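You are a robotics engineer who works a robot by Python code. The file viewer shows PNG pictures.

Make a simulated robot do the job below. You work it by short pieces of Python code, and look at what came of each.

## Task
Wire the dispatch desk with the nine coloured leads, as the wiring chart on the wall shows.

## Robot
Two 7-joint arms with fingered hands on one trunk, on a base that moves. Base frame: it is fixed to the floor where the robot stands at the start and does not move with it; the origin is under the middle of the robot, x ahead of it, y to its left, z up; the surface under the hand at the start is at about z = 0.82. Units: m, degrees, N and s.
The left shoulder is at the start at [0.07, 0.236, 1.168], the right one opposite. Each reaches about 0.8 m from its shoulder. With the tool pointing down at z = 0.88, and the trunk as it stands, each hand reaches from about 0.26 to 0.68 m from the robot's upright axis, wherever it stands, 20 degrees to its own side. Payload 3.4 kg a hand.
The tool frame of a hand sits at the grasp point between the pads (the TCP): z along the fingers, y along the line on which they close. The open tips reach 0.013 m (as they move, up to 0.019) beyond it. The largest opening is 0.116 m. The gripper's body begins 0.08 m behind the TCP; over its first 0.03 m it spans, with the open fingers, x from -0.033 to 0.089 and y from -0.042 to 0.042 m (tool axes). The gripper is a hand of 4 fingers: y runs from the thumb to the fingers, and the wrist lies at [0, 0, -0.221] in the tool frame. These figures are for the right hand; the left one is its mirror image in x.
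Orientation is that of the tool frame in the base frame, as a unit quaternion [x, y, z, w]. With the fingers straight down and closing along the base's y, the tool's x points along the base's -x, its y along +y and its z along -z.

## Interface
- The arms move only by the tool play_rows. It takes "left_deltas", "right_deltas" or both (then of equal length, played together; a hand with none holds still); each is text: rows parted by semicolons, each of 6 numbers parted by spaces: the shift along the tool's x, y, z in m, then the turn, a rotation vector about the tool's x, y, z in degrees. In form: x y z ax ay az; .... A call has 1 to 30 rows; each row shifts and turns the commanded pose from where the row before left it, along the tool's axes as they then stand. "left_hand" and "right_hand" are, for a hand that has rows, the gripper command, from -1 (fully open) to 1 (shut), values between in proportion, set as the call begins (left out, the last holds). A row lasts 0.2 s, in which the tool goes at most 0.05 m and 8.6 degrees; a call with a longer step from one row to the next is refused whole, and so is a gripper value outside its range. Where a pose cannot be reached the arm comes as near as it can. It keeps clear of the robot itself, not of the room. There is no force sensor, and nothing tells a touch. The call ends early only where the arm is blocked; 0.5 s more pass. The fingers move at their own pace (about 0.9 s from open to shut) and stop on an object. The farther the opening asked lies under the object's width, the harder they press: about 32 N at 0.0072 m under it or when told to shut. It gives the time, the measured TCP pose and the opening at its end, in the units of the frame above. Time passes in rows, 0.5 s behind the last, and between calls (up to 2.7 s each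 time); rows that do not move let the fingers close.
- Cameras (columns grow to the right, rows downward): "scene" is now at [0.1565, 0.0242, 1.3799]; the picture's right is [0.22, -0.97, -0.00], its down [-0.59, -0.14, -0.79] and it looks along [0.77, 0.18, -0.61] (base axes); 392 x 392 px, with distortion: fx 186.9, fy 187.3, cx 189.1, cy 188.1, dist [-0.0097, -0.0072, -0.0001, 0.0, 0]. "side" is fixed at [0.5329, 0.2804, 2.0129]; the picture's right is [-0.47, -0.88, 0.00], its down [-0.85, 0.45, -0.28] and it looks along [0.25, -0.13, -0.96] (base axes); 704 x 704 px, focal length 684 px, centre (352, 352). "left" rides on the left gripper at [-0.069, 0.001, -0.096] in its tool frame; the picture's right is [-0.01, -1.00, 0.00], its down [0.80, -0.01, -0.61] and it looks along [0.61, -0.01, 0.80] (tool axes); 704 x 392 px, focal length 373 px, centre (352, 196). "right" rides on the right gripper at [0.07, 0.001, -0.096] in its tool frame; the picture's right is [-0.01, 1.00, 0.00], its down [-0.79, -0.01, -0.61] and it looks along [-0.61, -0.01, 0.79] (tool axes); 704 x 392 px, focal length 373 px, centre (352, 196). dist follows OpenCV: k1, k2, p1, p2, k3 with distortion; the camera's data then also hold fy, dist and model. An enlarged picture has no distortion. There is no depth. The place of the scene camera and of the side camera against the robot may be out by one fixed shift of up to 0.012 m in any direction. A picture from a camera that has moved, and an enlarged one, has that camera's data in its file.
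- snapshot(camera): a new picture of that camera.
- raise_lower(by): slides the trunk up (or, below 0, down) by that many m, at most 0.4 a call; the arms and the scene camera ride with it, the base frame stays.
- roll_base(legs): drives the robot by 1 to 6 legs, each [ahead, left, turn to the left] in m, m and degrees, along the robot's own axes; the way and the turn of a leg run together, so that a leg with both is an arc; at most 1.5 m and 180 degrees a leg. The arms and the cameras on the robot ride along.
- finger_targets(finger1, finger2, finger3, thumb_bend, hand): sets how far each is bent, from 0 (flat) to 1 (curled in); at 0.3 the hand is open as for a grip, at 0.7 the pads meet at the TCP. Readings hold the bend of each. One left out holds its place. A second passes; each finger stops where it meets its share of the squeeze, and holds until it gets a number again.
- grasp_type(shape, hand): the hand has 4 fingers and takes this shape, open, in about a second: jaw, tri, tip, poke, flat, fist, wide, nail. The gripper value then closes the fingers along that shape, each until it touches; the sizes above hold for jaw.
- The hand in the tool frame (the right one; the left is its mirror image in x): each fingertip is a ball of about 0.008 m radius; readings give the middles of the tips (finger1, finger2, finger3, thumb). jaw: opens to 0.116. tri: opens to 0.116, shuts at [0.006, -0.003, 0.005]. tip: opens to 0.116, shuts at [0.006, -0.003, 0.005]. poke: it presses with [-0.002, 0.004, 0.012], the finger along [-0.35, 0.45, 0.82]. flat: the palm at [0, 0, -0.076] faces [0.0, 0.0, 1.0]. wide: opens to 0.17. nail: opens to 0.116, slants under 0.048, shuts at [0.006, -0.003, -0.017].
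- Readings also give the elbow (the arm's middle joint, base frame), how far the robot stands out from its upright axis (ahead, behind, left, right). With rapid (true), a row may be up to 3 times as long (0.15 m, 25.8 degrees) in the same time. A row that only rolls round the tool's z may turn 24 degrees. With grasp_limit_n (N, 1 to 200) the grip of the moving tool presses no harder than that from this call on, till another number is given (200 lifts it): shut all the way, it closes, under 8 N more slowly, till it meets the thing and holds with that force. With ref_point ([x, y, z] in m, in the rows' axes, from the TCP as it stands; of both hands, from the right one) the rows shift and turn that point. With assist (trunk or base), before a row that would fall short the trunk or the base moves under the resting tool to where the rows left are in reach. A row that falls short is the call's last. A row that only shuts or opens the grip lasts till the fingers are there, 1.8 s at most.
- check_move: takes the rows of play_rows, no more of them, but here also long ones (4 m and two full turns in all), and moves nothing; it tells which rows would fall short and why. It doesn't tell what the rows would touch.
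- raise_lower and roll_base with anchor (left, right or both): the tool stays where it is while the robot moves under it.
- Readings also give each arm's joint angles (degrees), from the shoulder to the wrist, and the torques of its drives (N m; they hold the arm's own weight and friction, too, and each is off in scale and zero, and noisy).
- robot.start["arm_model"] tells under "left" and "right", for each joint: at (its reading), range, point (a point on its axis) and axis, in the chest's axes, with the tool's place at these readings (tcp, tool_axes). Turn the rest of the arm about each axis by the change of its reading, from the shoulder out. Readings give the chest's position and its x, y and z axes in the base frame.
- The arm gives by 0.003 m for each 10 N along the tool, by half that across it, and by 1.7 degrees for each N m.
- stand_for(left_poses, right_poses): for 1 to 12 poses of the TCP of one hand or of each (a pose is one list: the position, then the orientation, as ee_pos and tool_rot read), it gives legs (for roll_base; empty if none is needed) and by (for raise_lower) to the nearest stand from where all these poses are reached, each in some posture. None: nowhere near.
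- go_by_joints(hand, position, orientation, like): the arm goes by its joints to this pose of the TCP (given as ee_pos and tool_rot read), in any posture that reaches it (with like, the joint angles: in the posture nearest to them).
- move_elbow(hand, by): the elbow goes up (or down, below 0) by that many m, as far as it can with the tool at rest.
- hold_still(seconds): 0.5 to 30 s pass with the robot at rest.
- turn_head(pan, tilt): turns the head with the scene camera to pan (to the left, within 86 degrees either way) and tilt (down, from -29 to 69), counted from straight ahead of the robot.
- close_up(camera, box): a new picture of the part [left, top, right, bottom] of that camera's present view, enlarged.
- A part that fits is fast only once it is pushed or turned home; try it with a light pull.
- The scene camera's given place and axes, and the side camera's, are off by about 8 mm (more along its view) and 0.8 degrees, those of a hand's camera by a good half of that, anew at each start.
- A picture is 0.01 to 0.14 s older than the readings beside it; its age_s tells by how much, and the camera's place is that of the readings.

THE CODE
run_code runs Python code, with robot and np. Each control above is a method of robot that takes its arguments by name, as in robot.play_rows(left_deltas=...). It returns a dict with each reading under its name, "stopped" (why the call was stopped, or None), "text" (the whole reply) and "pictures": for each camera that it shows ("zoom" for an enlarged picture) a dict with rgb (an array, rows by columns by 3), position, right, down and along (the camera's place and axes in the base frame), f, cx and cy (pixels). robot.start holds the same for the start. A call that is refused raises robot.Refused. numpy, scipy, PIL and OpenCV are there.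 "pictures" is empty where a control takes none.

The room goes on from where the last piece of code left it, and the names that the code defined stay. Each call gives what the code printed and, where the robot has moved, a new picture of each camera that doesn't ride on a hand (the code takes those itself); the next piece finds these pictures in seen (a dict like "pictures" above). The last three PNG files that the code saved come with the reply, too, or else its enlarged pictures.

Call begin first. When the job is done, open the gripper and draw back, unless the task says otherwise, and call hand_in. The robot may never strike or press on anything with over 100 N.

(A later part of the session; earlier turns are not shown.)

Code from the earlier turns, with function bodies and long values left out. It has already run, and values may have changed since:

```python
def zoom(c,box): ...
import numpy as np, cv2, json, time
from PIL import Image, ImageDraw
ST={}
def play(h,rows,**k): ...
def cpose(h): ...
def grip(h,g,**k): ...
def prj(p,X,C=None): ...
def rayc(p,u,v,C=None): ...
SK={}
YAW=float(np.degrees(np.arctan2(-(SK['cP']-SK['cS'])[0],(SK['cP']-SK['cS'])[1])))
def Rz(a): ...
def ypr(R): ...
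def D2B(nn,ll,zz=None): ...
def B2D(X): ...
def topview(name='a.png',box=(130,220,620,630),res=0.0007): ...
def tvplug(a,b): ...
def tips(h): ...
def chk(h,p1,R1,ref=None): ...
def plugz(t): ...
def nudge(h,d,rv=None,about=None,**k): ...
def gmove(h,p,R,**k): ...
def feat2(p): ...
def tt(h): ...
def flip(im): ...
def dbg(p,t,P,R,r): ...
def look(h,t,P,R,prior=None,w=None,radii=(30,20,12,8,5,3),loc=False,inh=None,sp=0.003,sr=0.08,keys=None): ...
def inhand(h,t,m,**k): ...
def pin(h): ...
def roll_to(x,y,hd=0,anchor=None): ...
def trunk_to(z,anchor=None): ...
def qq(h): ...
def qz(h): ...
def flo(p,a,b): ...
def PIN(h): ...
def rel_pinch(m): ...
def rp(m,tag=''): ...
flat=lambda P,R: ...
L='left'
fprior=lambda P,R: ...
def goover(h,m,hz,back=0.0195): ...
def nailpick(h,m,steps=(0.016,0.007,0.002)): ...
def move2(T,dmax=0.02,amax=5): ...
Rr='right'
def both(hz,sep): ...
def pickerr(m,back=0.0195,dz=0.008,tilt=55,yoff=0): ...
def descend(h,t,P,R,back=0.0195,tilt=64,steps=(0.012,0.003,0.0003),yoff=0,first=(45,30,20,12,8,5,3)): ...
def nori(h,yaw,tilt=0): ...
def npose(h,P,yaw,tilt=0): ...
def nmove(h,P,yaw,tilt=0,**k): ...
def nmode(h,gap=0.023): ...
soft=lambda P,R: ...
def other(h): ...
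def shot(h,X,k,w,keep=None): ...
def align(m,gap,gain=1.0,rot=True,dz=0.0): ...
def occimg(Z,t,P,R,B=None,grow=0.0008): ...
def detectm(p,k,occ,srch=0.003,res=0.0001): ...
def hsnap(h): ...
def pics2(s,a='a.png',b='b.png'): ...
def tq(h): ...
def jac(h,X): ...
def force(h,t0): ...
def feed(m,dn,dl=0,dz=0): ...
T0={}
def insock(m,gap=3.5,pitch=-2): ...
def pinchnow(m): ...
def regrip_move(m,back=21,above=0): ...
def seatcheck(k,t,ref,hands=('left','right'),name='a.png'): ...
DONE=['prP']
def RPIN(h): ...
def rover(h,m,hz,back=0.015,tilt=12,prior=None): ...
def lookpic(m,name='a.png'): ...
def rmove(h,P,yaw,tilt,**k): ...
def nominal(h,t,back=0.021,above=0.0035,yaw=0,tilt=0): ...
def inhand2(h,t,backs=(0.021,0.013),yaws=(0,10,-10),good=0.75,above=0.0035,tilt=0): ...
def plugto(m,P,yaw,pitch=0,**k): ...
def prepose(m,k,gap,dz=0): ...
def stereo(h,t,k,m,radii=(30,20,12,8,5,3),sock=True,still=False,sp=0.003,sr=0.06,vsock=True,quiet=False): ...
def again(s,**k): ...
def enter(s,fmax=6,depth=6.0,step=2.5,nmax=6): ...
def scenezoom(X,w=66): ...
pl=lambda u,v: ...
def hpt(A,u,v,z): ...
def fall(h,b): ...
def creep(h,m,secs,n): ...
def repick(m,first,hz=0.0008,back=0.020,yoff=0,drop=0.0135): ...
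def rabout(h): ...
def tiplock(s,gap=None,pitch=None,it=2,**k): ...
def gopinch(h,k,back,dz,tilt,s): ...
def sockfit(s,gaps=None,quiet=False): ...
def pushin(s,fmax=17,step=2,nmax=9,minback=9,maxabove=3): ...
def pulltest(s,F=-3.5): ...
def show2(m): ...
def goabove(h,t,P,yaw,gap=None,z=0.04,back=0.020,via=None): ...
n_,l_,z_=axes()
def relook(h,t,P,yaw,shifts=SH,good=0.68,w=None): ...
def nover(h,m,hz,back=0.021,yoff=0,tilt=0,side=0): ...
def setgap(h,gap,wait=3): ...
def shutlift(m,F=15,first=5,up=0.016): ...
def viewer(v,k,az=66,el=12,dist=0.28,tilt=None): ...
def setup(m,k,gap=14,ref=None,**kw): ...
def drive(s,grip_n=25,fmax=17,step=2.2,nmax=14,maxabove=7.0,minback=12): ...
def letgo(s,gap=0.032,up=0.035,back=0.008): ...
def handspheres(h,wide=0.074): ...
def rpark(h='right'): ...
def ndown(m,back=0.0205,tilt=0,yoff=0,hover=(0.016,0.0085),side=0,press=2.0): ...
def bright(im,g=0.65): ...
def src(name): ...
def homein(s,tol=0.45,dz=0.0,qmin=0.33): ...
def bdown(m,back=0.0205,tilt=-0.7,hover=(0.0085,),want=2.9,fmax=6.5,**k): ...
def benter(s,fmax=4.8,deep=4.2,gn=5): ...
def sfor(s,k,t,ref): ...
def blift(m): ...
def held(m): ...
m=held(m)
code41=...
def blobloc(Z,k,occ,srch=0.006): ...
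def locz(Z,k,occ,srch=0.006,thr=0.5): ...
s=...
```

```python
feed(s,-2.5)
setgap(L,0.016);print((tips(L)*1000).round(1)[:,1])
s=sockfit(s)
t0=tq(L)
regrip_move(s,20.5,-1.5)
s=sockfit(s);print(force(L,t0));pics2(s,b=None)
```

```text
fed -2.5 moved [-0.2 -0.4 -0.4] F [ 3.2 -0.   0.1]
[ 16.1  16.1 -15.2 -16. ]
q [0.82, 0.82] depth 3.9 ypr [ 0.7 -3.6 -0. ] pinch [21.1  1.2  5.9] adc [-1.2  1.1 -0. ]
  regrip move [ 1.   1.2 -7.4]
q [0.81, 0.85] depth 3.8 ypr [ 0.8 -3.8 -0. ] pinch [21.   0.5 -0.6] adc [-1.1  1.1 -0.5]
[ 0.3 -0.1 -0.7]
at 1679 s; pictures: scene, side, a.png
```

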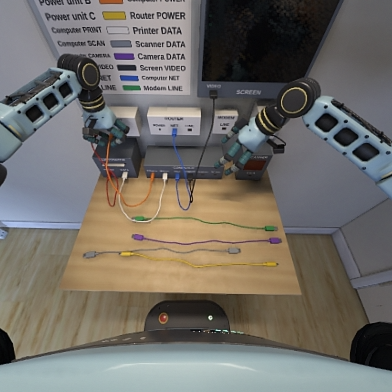

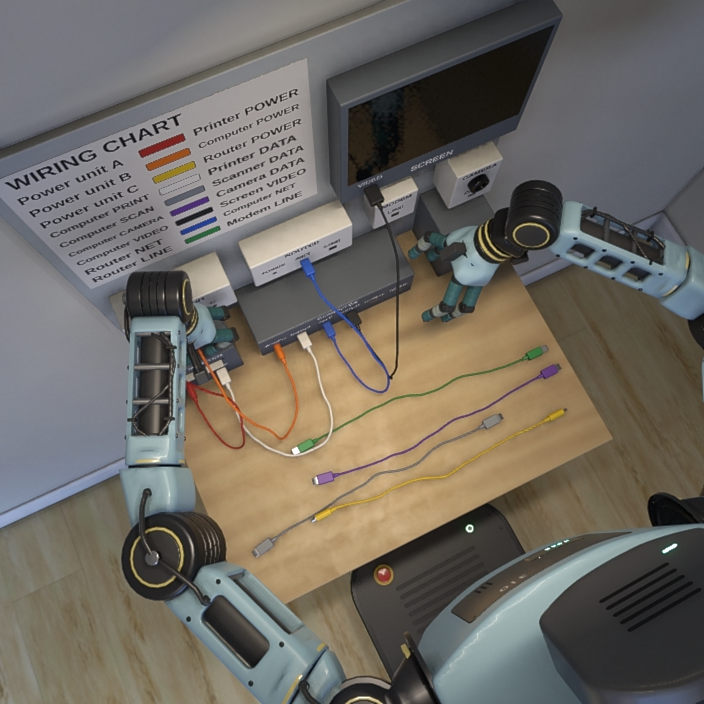

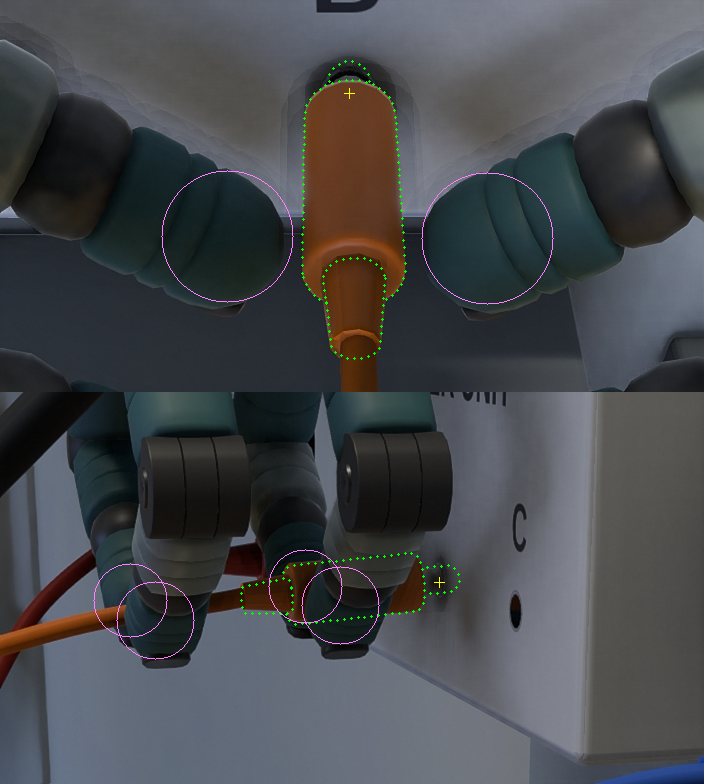

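```python
T0[L]=tq(L)
grip(L,1,grasp_limit_n=25);play(L,[[0]*6])
s=sockfit(s);print(force(L,T0[L]),(tips(L)*1000).round(1).tolist())
if rel_pinch(s)[2]<0.5:
    s=pushin(s,fmax=15)
pics2(s,b=None)
```

```text
q [0.87, 0.82] depth 3.6 ypr [ 0.  -0.3 -0. ] pinch [20.7  0.5 -2.5] adc [-1.1  1.  -0.8]
[-1.3 -0.9  3. ] [[-19.0, 7.3, -18.2], [18.7, 10.4, -18.3], [18.7, -10.4, -18.0], [-18.2, -6.0, -17.6]]
  fed 2 moved [0.4 0.3 0.1] F [5.2 0.1 2.6]
q [0.88, 0.85] depth 3.5 ypr [-0.6  0.  -0. ] pinch [20.2  0.4 -2.6] adc [-1.1  0.8 -0.8]
  fed 2 moved [ 1.8 -0.4 -0.7] F [ 8.4 -0.4  1.9]
q [0.92, 0.83] depth 4.3 ypr [ 0.1 -1.4  0. ] pinch [20.1  0.5 -2.7] adc [-0.1  1.2  0.1]
  fed 2 moved [ 0.8  0.6 -0.2] F [11.   0.3  2.7]
q [0.86, 0.85] depth 5.1 ypr [-0.8 -1.3  0. ] pinch [19.6  0.4 -3. ] adc [-1.5  1.1 -0.2]
  fed 2 moved [ 2.9 -0.2 -0.6] F [ 9.3 -0.2  2. ]
q [0.89, 0.84] depth 7.9 ypr [-0.5 -1.3  0. ] pinch [19.9  0.4 -2.8] adc [-1.2  1.7  0.3]
  fed 2 moved [0.1 0.9 0.6] F [12.9  0.8  2.7]
q [0.9, 0.84] depth 9.2 ypr [-0.4 -0.2  0. ] pinch [19.6  0.4 -2.8] adc [-1.   1.2  1.7]
  fed 2 moved [ 0.3 -0.2  0. ] F [16.3  0.4  2.6]
q [0.89, 0.83] depth 9.3 ypr [-0.1 -0.2 -0. ] pinch [19.4  0.4 -2.7] adc [-1.   1.3  1.6]
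at 1686 s; pictures: scene, side, a.png
```

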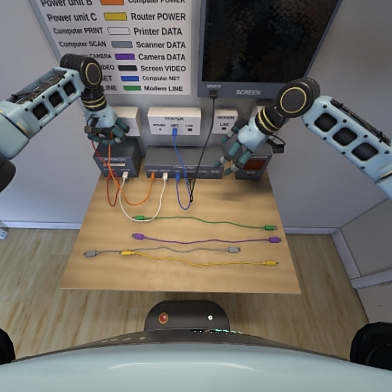

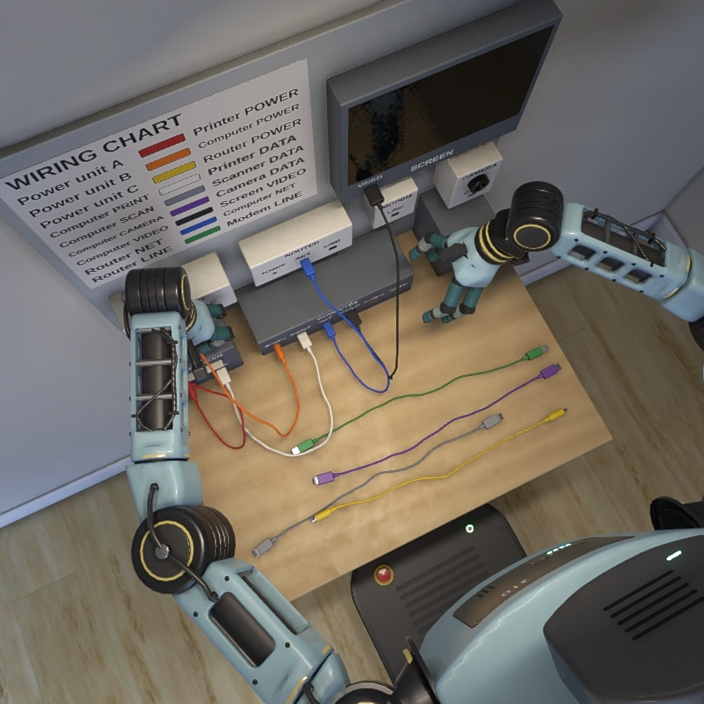

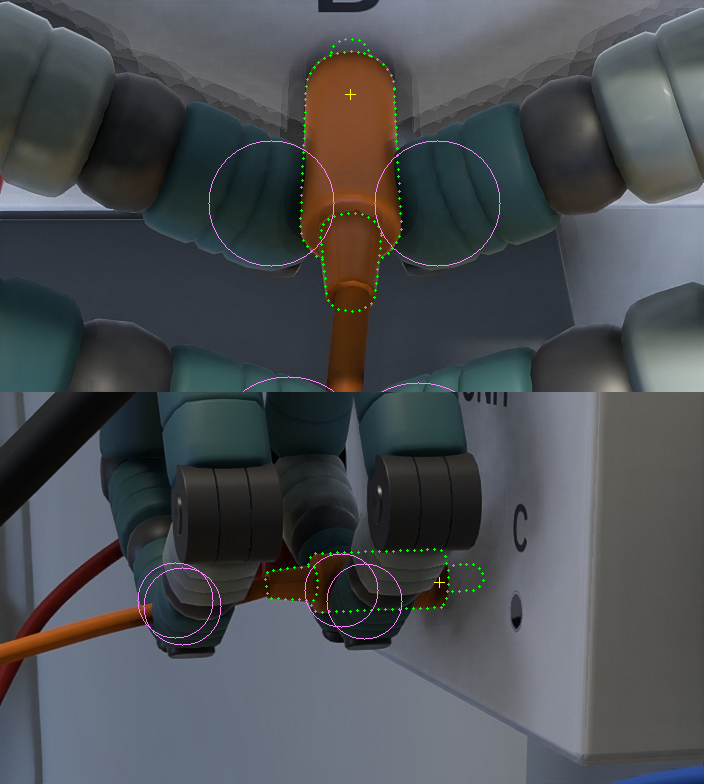

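```python
def bletgo(s):
    h=s['h'];feed(s,1.0)
    grip(h,1-2*0.015/0.116,grasp_limit_n=200)
    nudge(h,[0,0,0.008],dmax=0.003)
    return letgo(s,gap=0.022,up=0.03,back=0.012)
s=pulltest(s,F=-3)
if s['tip'][0]>8.2: s=bletgo(s)
pics2(s)
r=seatcheck('pA','bar','pC',hands=('right',),name='c.png')
```

```text
fed -3.5 moved [-0.4 -0.  -0.2] F [ 8.7 -0.5  2.5]
  fed -2 moved [-0.3 -0.   0.1] F [ 3.8 -0.   1.5]
  fed -2 moved [-0.2 -0.8 -0.4] F [-3.1 -0.1  1.3]
q [0.88, 0.85] depth 9.2 ypr [-0.1 -0.2  0. ] pinch [20.6  0.4 -2.8] adc [-0.3  1.7  1.4]
  fed 1.5 moved [0.1 0.1 0.1] F [-0.2  0.2  1.4]
  fed 1.0 moved [0.3 0.  0. ] F [3.1 0.2 1.9]
q [0.82, 0.91] depth 9.3 ypr [ 0.1 -0.8  0. ] pinch [31.3  0.2 34.9] adc [-2.   0.1  0.3]
right ref 0.97 q [0.59] shoulder n/l/z [ 0.2  -0.06 -0.58] [-0.1 -2.5  0. ]
at 1693 s; pictures: scene, side, a.png, b.png, c.png
```

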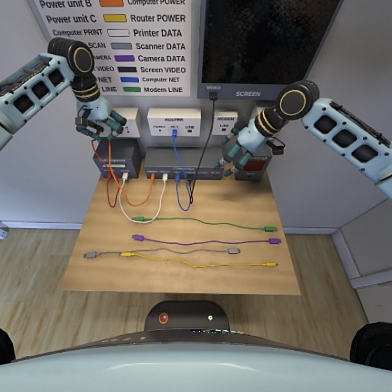

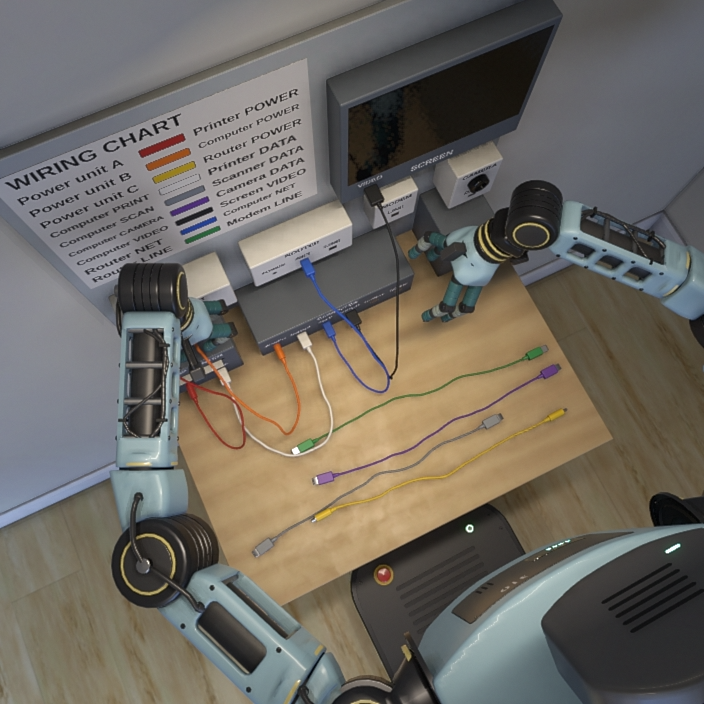

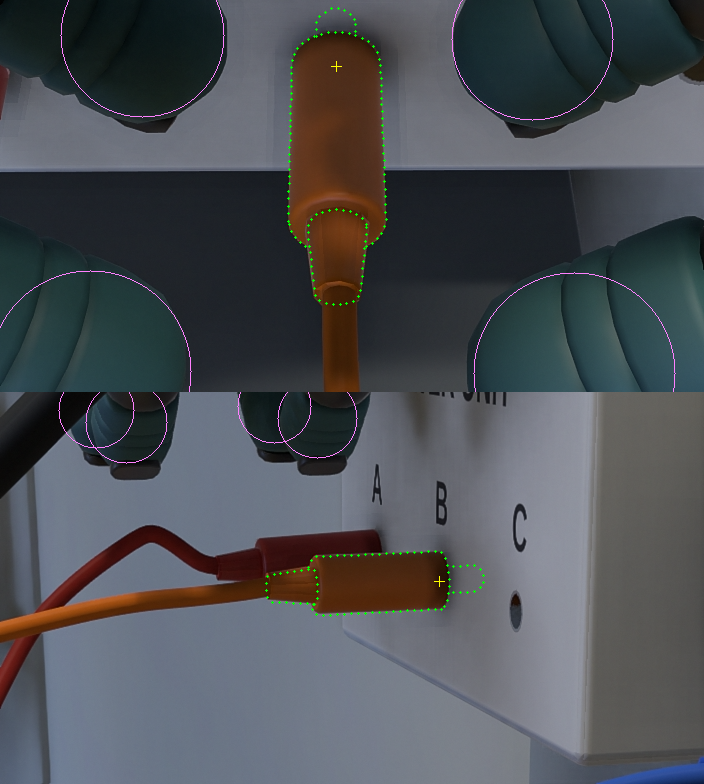

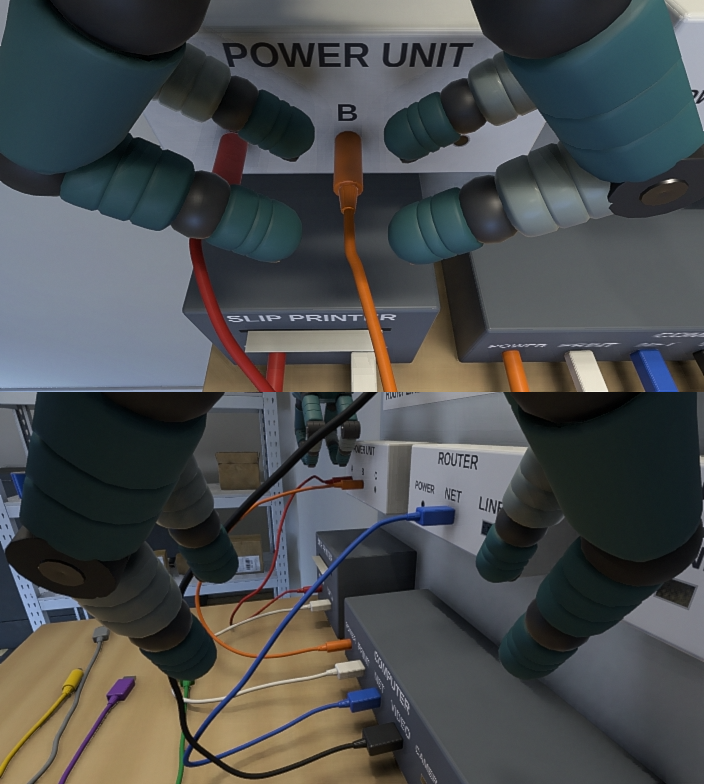

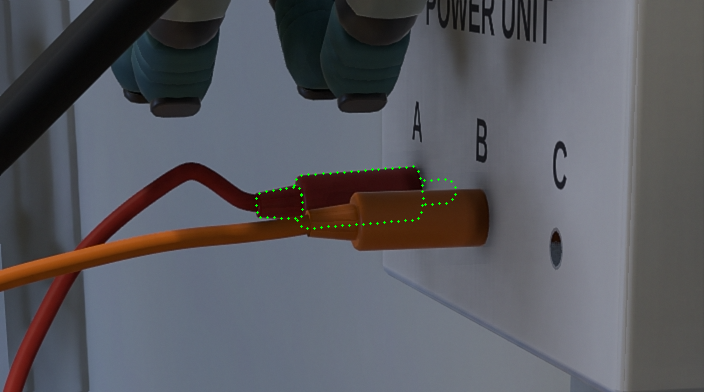

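```python
DONE.append('pB')
nmove(L,D2B(0.78,0.38,1.10),YAW,quiet=True,dmax=0.025)
p,R=cpose(Rr);gmove(Rr,p-0.08*l_+[0,0,0.03],R,quiet=True);gmove(Rr,*rpark(),quiet=True)
nmove(L,D2B(0.72,0.52,1.12),YAW,quiet=True)
roll_to(0.18,-0.08)
topview('a.png')
```

```text
base (0.1816, -0.0804, -0.8) None
at 1701 s; pictures: scene, side, a.png
```

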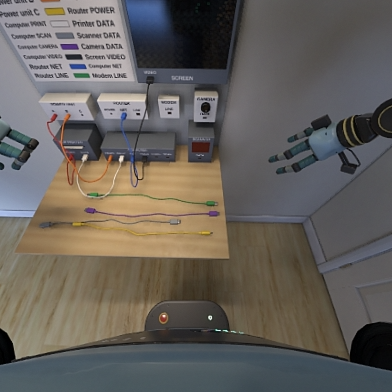

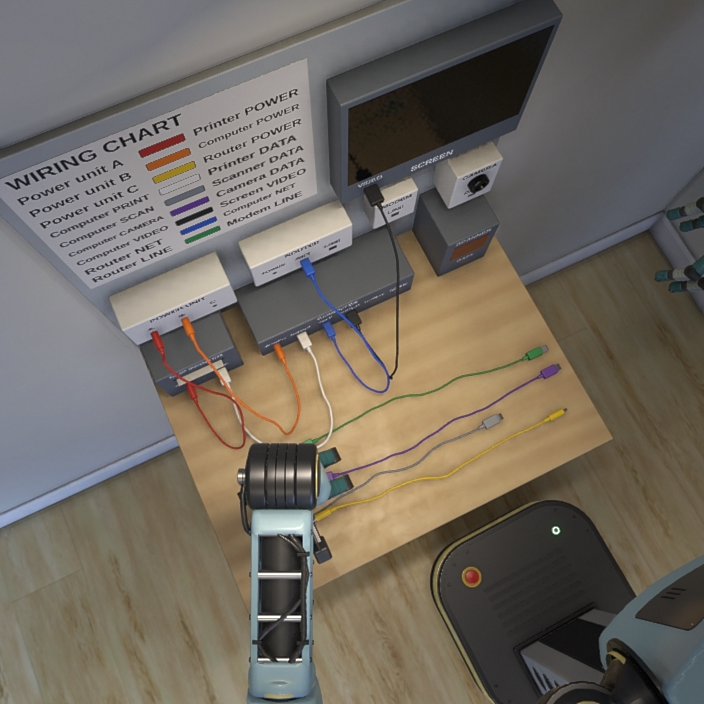

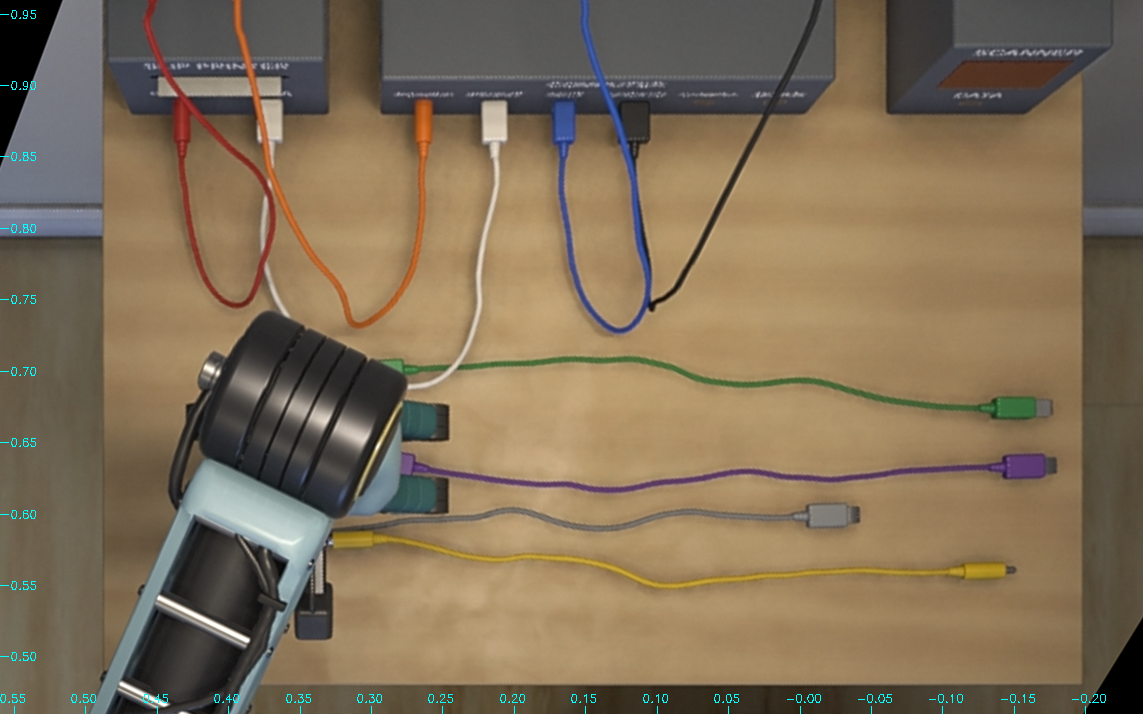

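```python
P,yw=tvplug((847,515),(808,516));print(B2D(P),yw)
nmove(L,D2B(0.60,0.15,1.02),-50,quiet=True)
m=goabove(L,'usb',P,yw,0.024,via=0.95)
m=nover(L,m,0.016,back=0.020)
t0=tq(L)
m=nover(L,m,0.0085,back=0.020,side=-0.002);print(force(L,t0))
nudge(L,-m['R'][:,1]*0.007,dmax=0.003);print(force(L,t0))
nudge(L,m['R'][:,1]*0.003,dmax=0.003)
m=relook(L,'usb',m['P']-m['R'][:,1]*0.006,ypr(m['R'])[0]);lookpic(m)
```

```text
[ 0.599  -0.0332  0.8239] -91.08857379610056
tips [[-19.5, 19.6, -17.7], [19.2, 19.9, -17.1], [18.4, -19.7, -18.3], [-19.7, -20.2, -16.9]]
left err mm [-1.6 -0.5  2.9] deg [-0.1 -0.1 -0.1] q [60, 29, -87, 99, 62, -83, -109] elbow [0.48 0.25 1.12]
q [0.78] nl [ 0.5973 -0.0334] yaw -91.3 pinch [19.4 -2.2 34.5]
q [0.91] nl [ 0.5978 -0.0328] yaw -91.4 pinch [20.   0.9 14. ]
q [0.82] nl [ 0.5982 -0.0322] yaw -91.2 pinch [20.7  1.7  7.9]
[ 0.1 -0.2  0.8]
[-0.7  0.3  1.7]
q [0.79] nl [ 0.5948 -0.0329] yaw -91.8 pinch [21.3  1.5  8.6]
at 1713 s; pictures: scene, side, a.png
```

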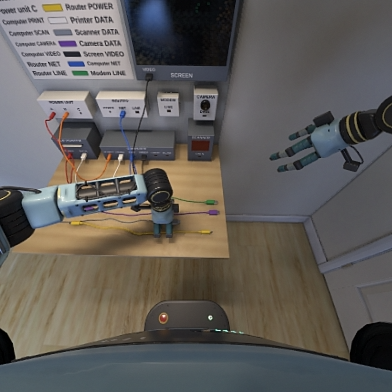

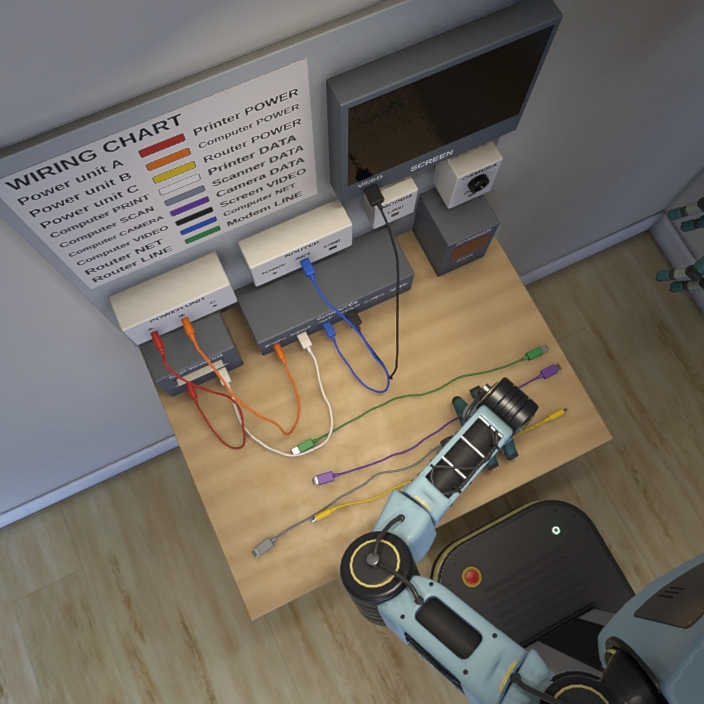

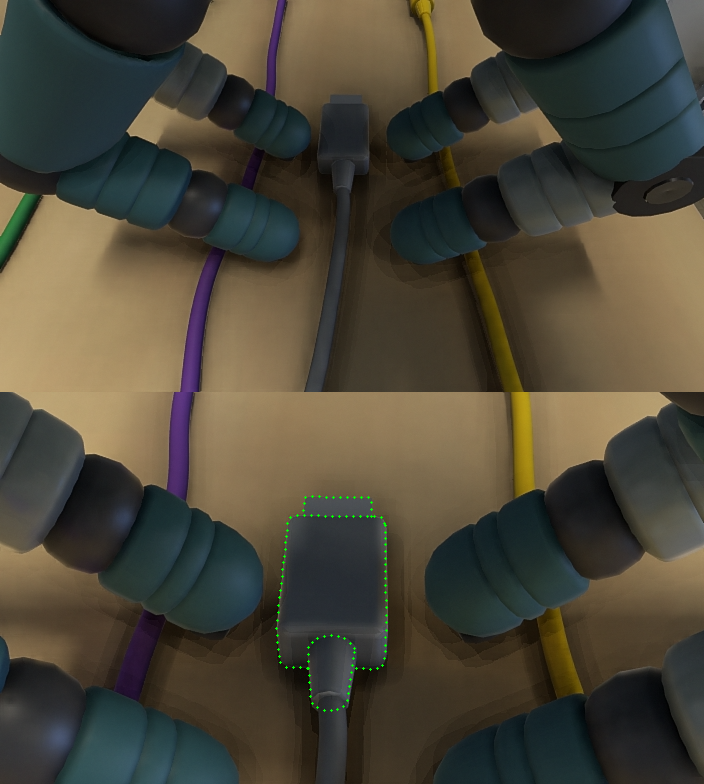

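```python
m=ndown(m,back=0.0205,hover=(0.0085,),side=-0.0008,press=2.5)
m=shutlift(m,F=10)
lookpic(m,'b.png')
if m['q'][0]>0.5 and rel_pinch(m)[2]<5.5:
    plugto(m,D2B(0.59,-0.025,0.87),-92,quiet=True,dmax=0.02)
    plugto(m,D2B(0.52,-0.022,0.865),-100,quiet=True,dmax=0.02)
    plugto(m,D2B(0.52,-0.022,plugz('usb')+0.004),-100,quiet=True,dmax=0.008)
    m=held(m)
    setgap(L,0.026)
    nudge(L,[0,0,0.04],dmax=0.01)
    m=relook(L,'usb',m['P'],-100);lookpic(m)
```

```text
q [0.78] nl [ 0.5933 -0.0335] yaw -91.9 pinch [20.4  0.3  7.2]
q [0.91] nl [ 0.5942 -0.032 ] yaw -91.7 pinch [19.9  1.6  3.4]
   Fz -3.3
q [0.92] nl [ 0.5942 -0.0319] yaw -91.7 pinch [19.8  1.6  3.3]
[[-19.4, 11.1, -18.6], [18.6, 16.7, -18.6], [18.7, -15.0, -18.1], [-19.5, -9.9, -17.8]]
[[-19.4, 8.1, -18.0], [18.9, 14.3, -17.1], [19.0, -13.9, -18.0], [-19.1, -4.9, -18.1]]
in hand q [0.84] pinch [20.48  0.14  4.14] yaw/pitch/roll in hand [ 1.51  1.72 -1.23]
1725.2 [0.76] [20.19  0.09  3.72] [-100.02    1.09    0.89] [  8.1  14.3 -13.9  -4.9]
q [0.82] nl [ 0.5205 -0.0226] yaw -101.5 pinch [20.1 -1.1 44.7]
at 1730 s; pictures: scene, side, b.png, a.png
```

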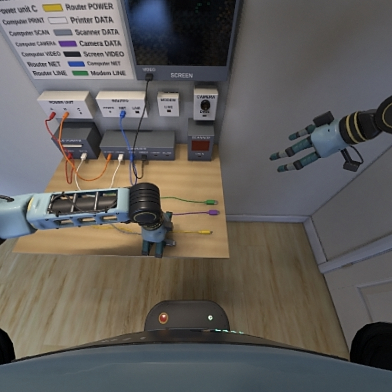

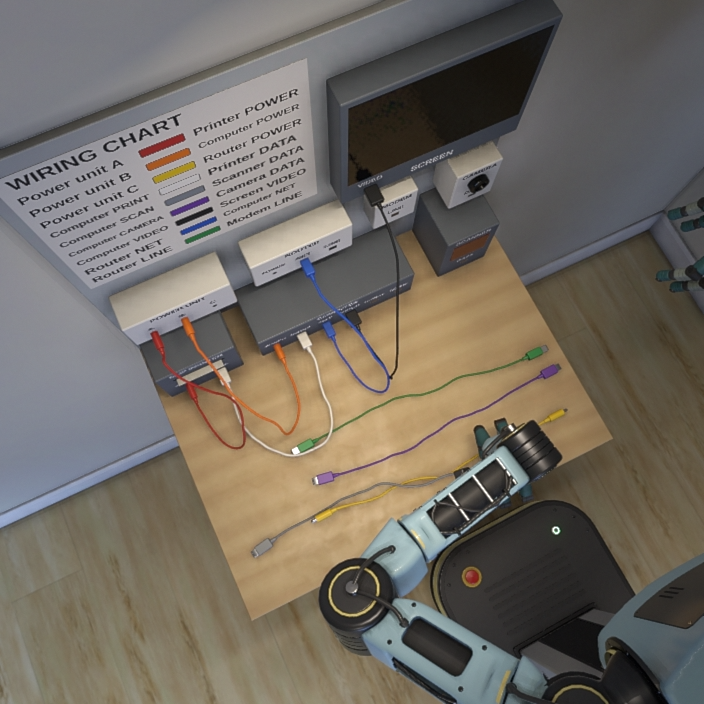

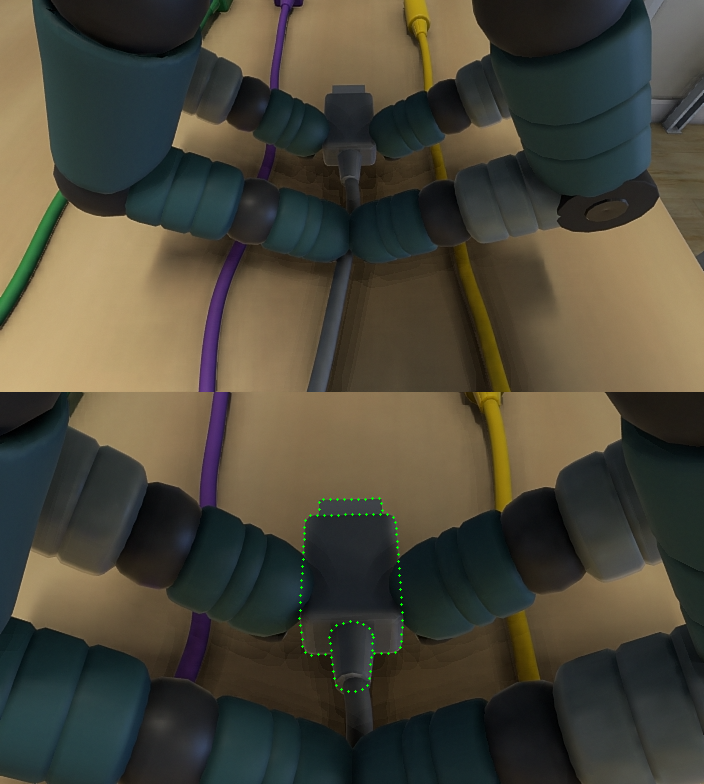

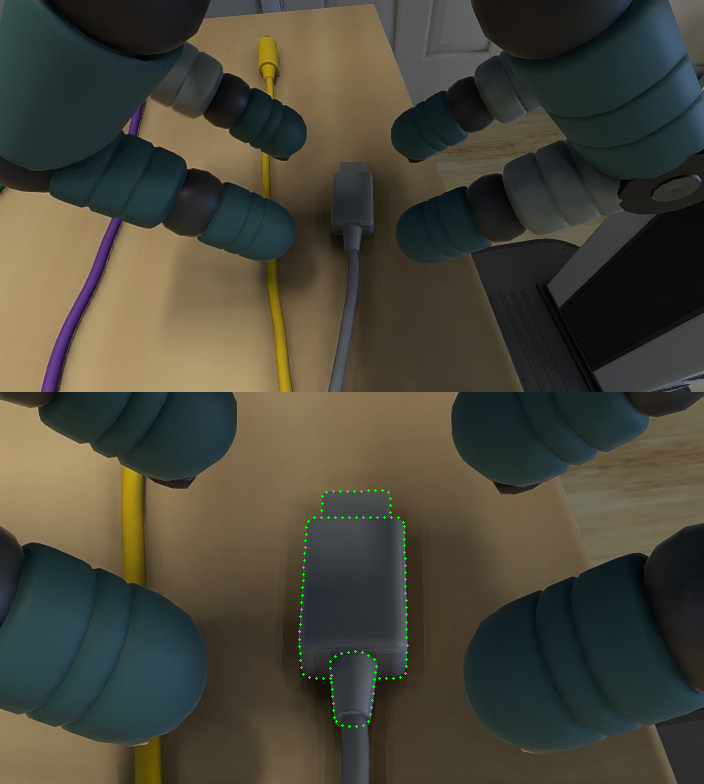

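```python
nmove(L,D2B(0.55,0.05,0.96),-70,quiet=True)
nmove(L,D2B(0.58,0.30,1.0),30,quiet=True)
P,yw=tvplug((178,549),(217,544));print(B2D(P),yw)
G=P-0.02*Rz(yw)[:,0];G[2]=0.87
print(chk(L,*npose(L,G,yw))['text'][:100])
m=goabove(L,'usb',P,yw,0.025,via=0.95)
m=ndown(m,back=0.0205,press=2.5)
lookpic(m)
```

```text
[0.5752 0.4351 0.8239] 94.74838502282502
every row is in reach
left fingertips at the last pose, as now bent (base frame): [[0.621, 0.353, 0.
tips [[-19.0, 20.7, -18.0], [19.3, 20.8, -17.2], [19.1, -20.5, -17.1], [-19.3, -20.9, -16.3]]
left err mm [-1.2 -2.7  0.9] deg [-0.2 -0.   0.4] q [48, 79, -74, 93, 81, -65, 20] elbow [0.32 0.42 1.2 ]
q [0.84] nl [0.5754 0.4361] yaw 96.9 pinch [20.4  0.4 35.6]
q [0.83] nl [0.5763 0.4364] yaw 97.1 pinch [21.6  0.4 14.7]
q [0.82] nl [0.5762 0.4357] yaw 97.0 pinch [20.1  0.2  6.3]
q [0.83] nl [0.5759 0.4356] yaw 96.9 pinch [21.2  0.1  4. ]
   Fz -0.1
   Fz -4.1
q [0.83] nl [0.5758 0.4355] yaw 96.9 pinch [21.1  0.   3.6]
at 1745 s; pictures: scene, side, a.png
```

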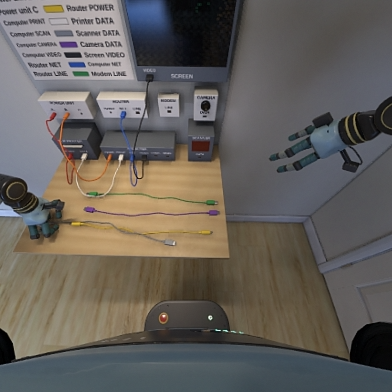

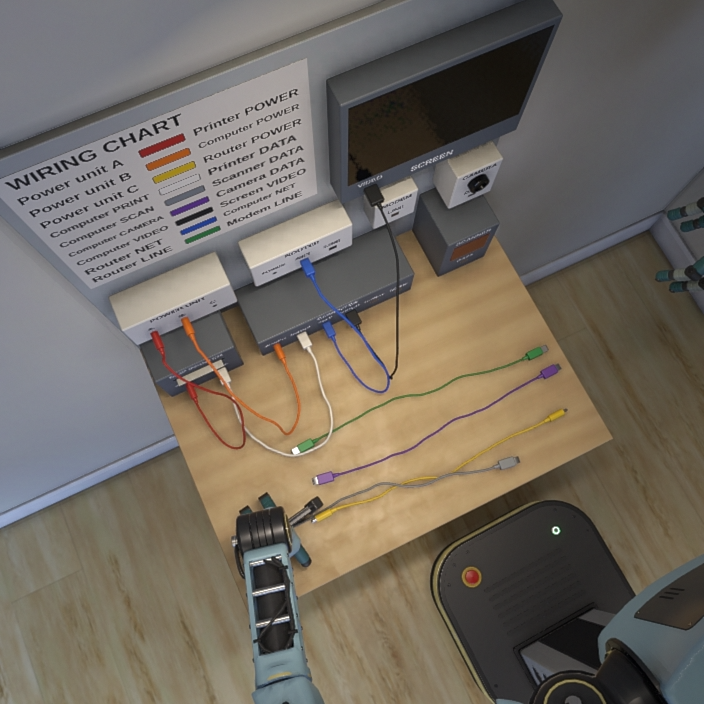

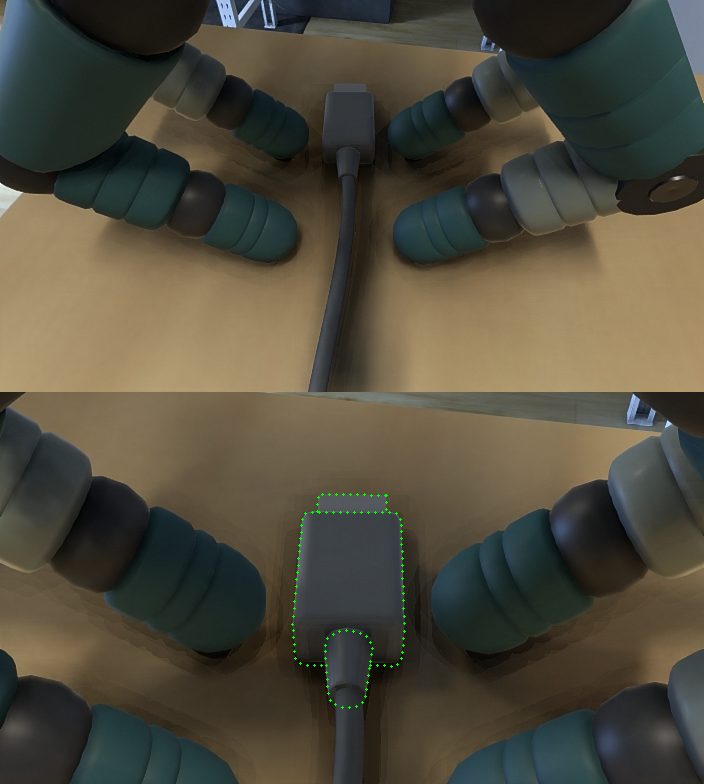

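```python
m=shutlift(m,F=14)
if m['q'][0]>0.5 and rel_pinch(m)[2]<5.5:
    plugto(m,D2B(0.572,0.40,0.93),90,quiet=True,dmax=0.025)
    plugto(m,D2B(0.55,0.27,1.11),55,dmax=0.035)
    m=held(m)
lookpic(m)
print({k:v for k,v in ST.items() if 'stand' in k or 'elbow' in k})
```

```text
[[-18.9, 9.5, -18.0], [19.2, 16.4, -16.8], [19.0, -15.1, -17.3], [-18.5, -10.4, -18.2]]
[[-18.7, 7.1, -18.1], [18.8, 14.3, -17.7], [19.7, -13.1, -18.6], [-18.8, -5.5, -18.6]]
in hand q [0.86] pinch [23.02  0.68  5.14] yaw/pitch/roll in hand [ 0.74  0.91 -0.25]
left err mm [-0.3  0.6  0.9] deg [-0.3  0.2 -0.3] q [68, 80, -51, 131, 98, -106, 16] elbow [0.33 0.42 1.23]
1754.6 [0.9] [22.59  0.39  4.41] [55.47  1.27  0.44] [  7.1  14.3 -13.1  -5.5]
{'left_elbow': [0.3306, 0.4175, 1.2306], 'right_elbow': [0.3098, -0.5831, 1.2156], 'stands out': [0.562, 0.263, 0.57, 0.569]}
at 1756 s; pictures: scene, side, a.png
```

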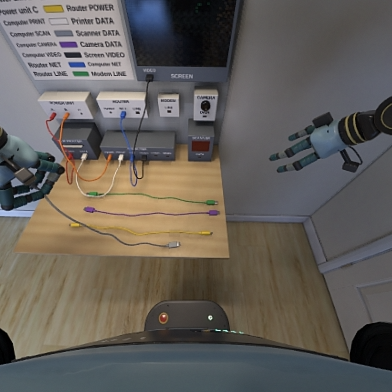

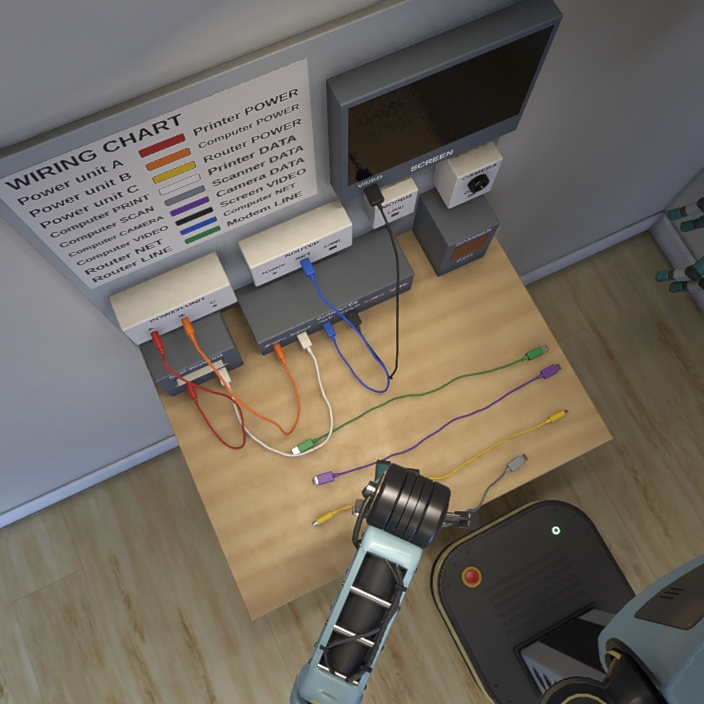

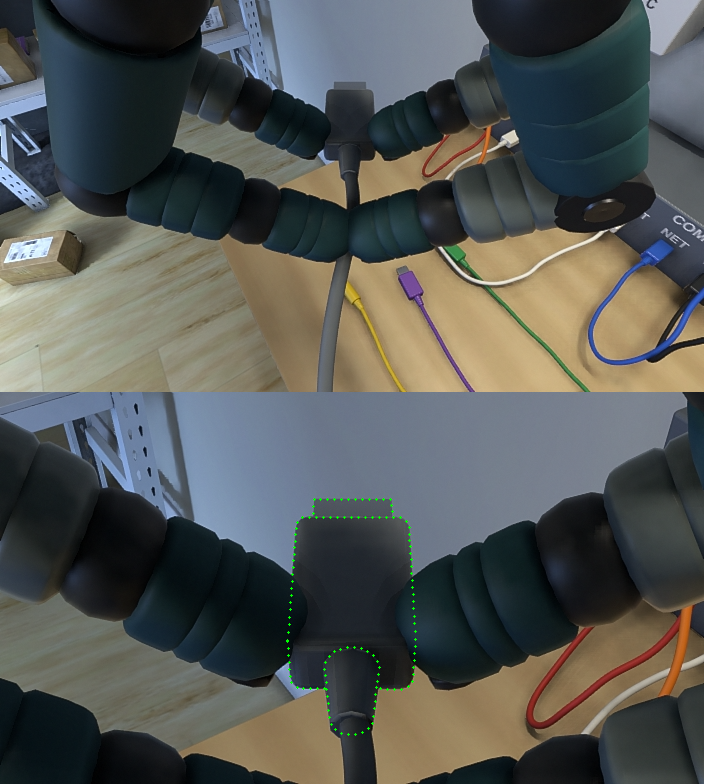

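```python
roll_to(0.28,-0.18)
roll_to(0.295,-0.30)
print(B2D(pin(L)))
plugto(m,D2B(0.74,-0.03,1.06),10,quiet=True,dmax=0.03)
m=held(m);lookpic(m)
```

```text
base (0.2841, -0.1812, -0.9) None
base (0.2906, -0.3023, -0.9) None
[0.6578 0.0374 1.114 ]
1767.2 [0.48] [23.62  0.41  5.28] [10.35 -0.64 -0.51] [  7.1  14.3 -13.1  -5.5]
at 1768 s; pictures: scene, side, a.png
```

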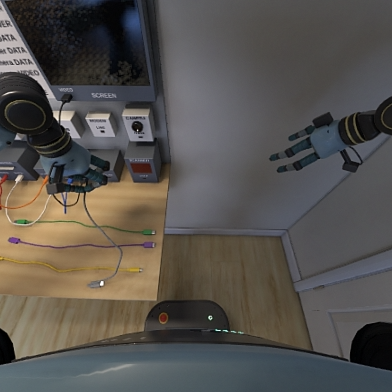

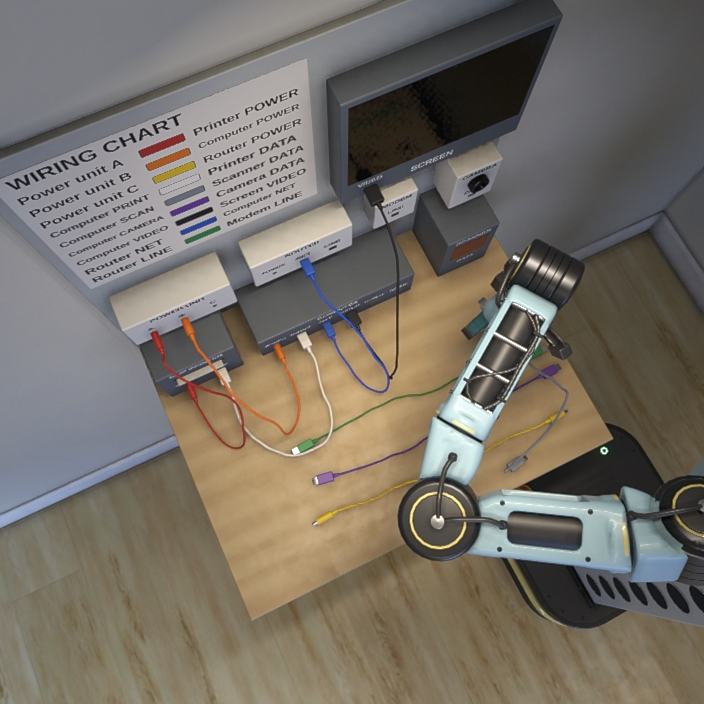

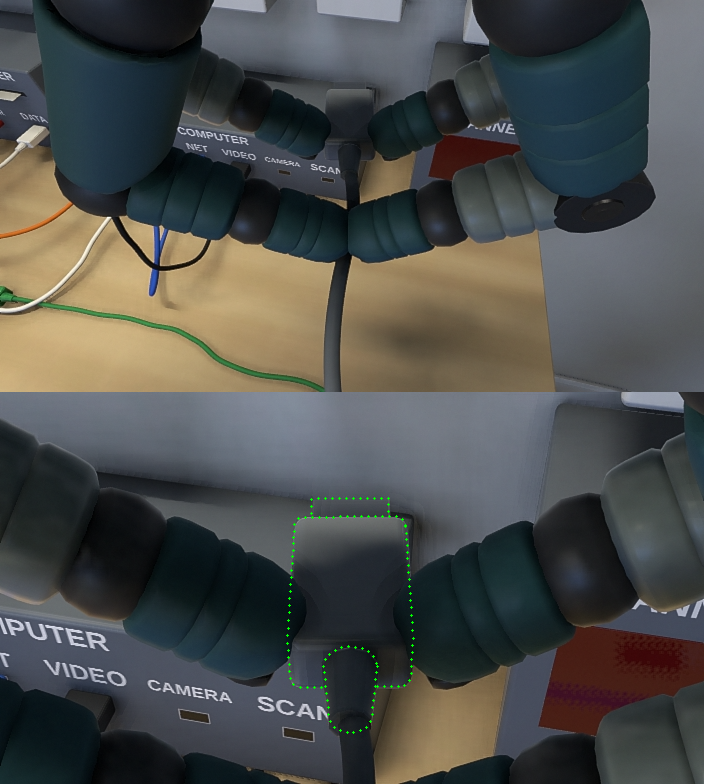

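```python
plugto(m,D2B(0.825,-0.035,0.89),YAW,quiet=True,dmax=0.03)
plugto(m,D2B(0.84,0.0,0.865),YAW,dmax=0.02)
play(L,[[0]*6]*2,grasp_limit_n=22)
m1=held(m)
if m1['q'][0]>0.55: m=m1
s=setup(m,'cS',gap=14,ref='sc',az=68,el=10,dist=0.28)
pics2(s)
```

```text
left err mm [2.2 1.1 0. ] deg [-0.   0.   0.1] q [54, 50, -70, 88, 66, -80, -56] elbow [0.54 0.13 1.13]
1777.1 [0.77] [23.85 -0.43  5.42] [-3.32  0.43 -0.21] [  6.1  12.4 -13.1  -5.5]
viewer [ 0.81  -0.13   0.863] [(5.5, 'scanner', 1), (19.7, 'table', 2)]
left [0.5 1.5 0.2] [-0.1 -0.1  0.1] [54, 48, -70, 81, 66, -77, -61]
right [-1.2 -1.7  0. ] [0.  0.1 0.1] [53, 5, -76, 68, 59, -50, -101]
q [0.64, 0.4] sock 0.79 0.69 True tip [-14.9  -1.3   0.3] ypr [ 0.1  0.6 -0.7] pinch [22.1 -0.3  4. ]
at 1788 s; pictures: scene, side, a.png, b.png
```

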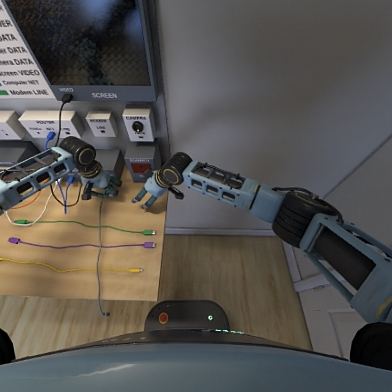

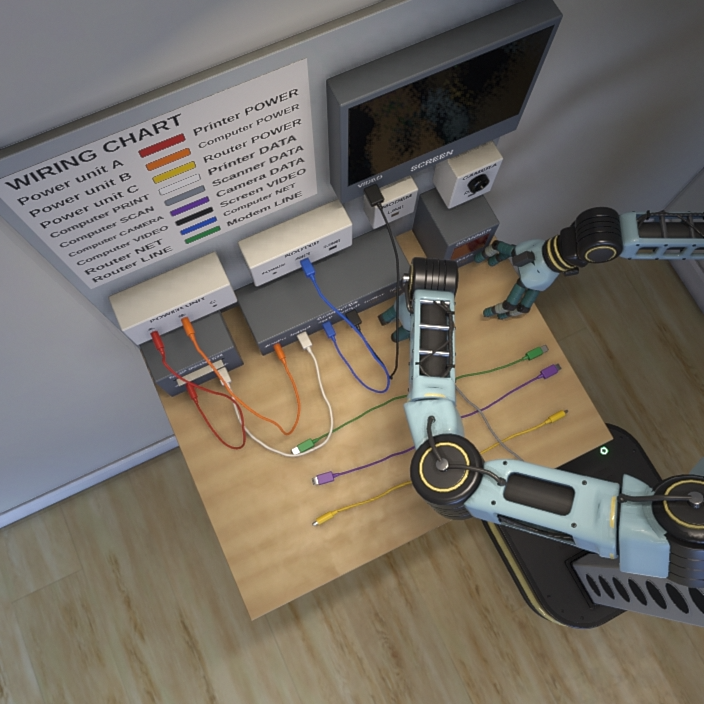

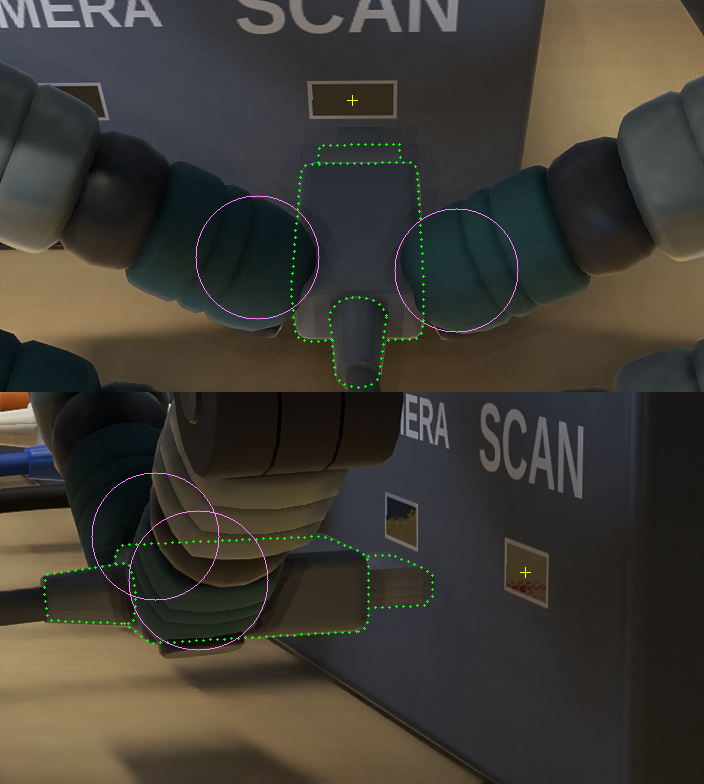

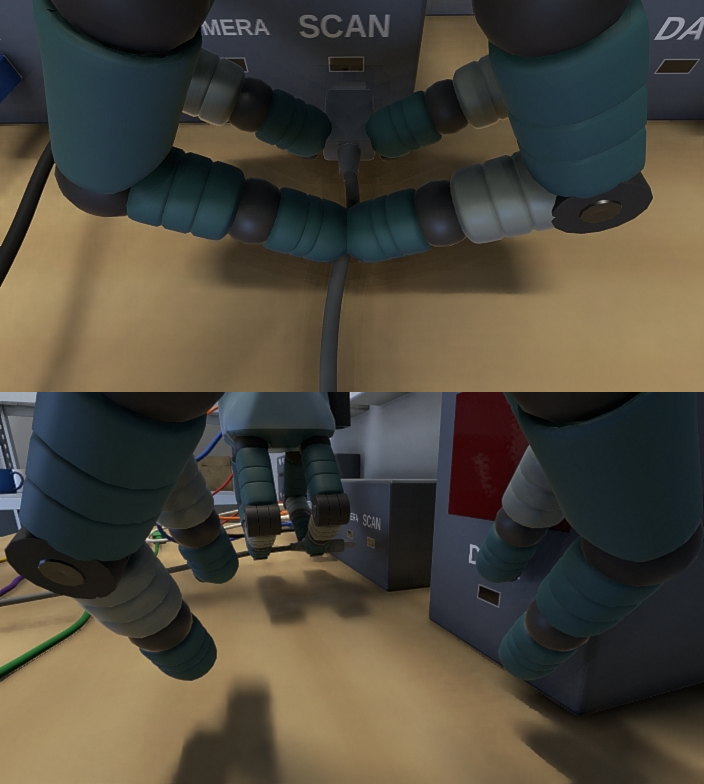

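```python
try:
    s=homein(s,qmin=0.3)
finally:
    pics2(s,b=None);im=np.array(Image.open('a.png'));Image.fromarray(bright(im)).save('a.png')
z=zoom('scene',[60,260,160,340]);Image.fromarray(z['rgb']).save('b.png')
```

```text
q [0.65, 0.59] sock 0.75 0.66 True tip [-9.  -0.5  1.1] ypr [ 0.1 -0.4  0.6] pinch [22.4 -0.3  4.2]
q [0.66, 0.41] sock 0.73 0.63 True tip [-3.5  0.8 -0.2] ypr [-0.2 -0.5  0.5] pinch [23.2 -0.3  4.9]
q [0.68, 0.4] sock 0.79 0.7 True tip [-3.1 -0.4 -0.4] ypr [-0.2  0.1  0.7] pinch [22.2 -0.3  3.9]
at 1803 s; pictures: scene, side, a.png, b.png
```

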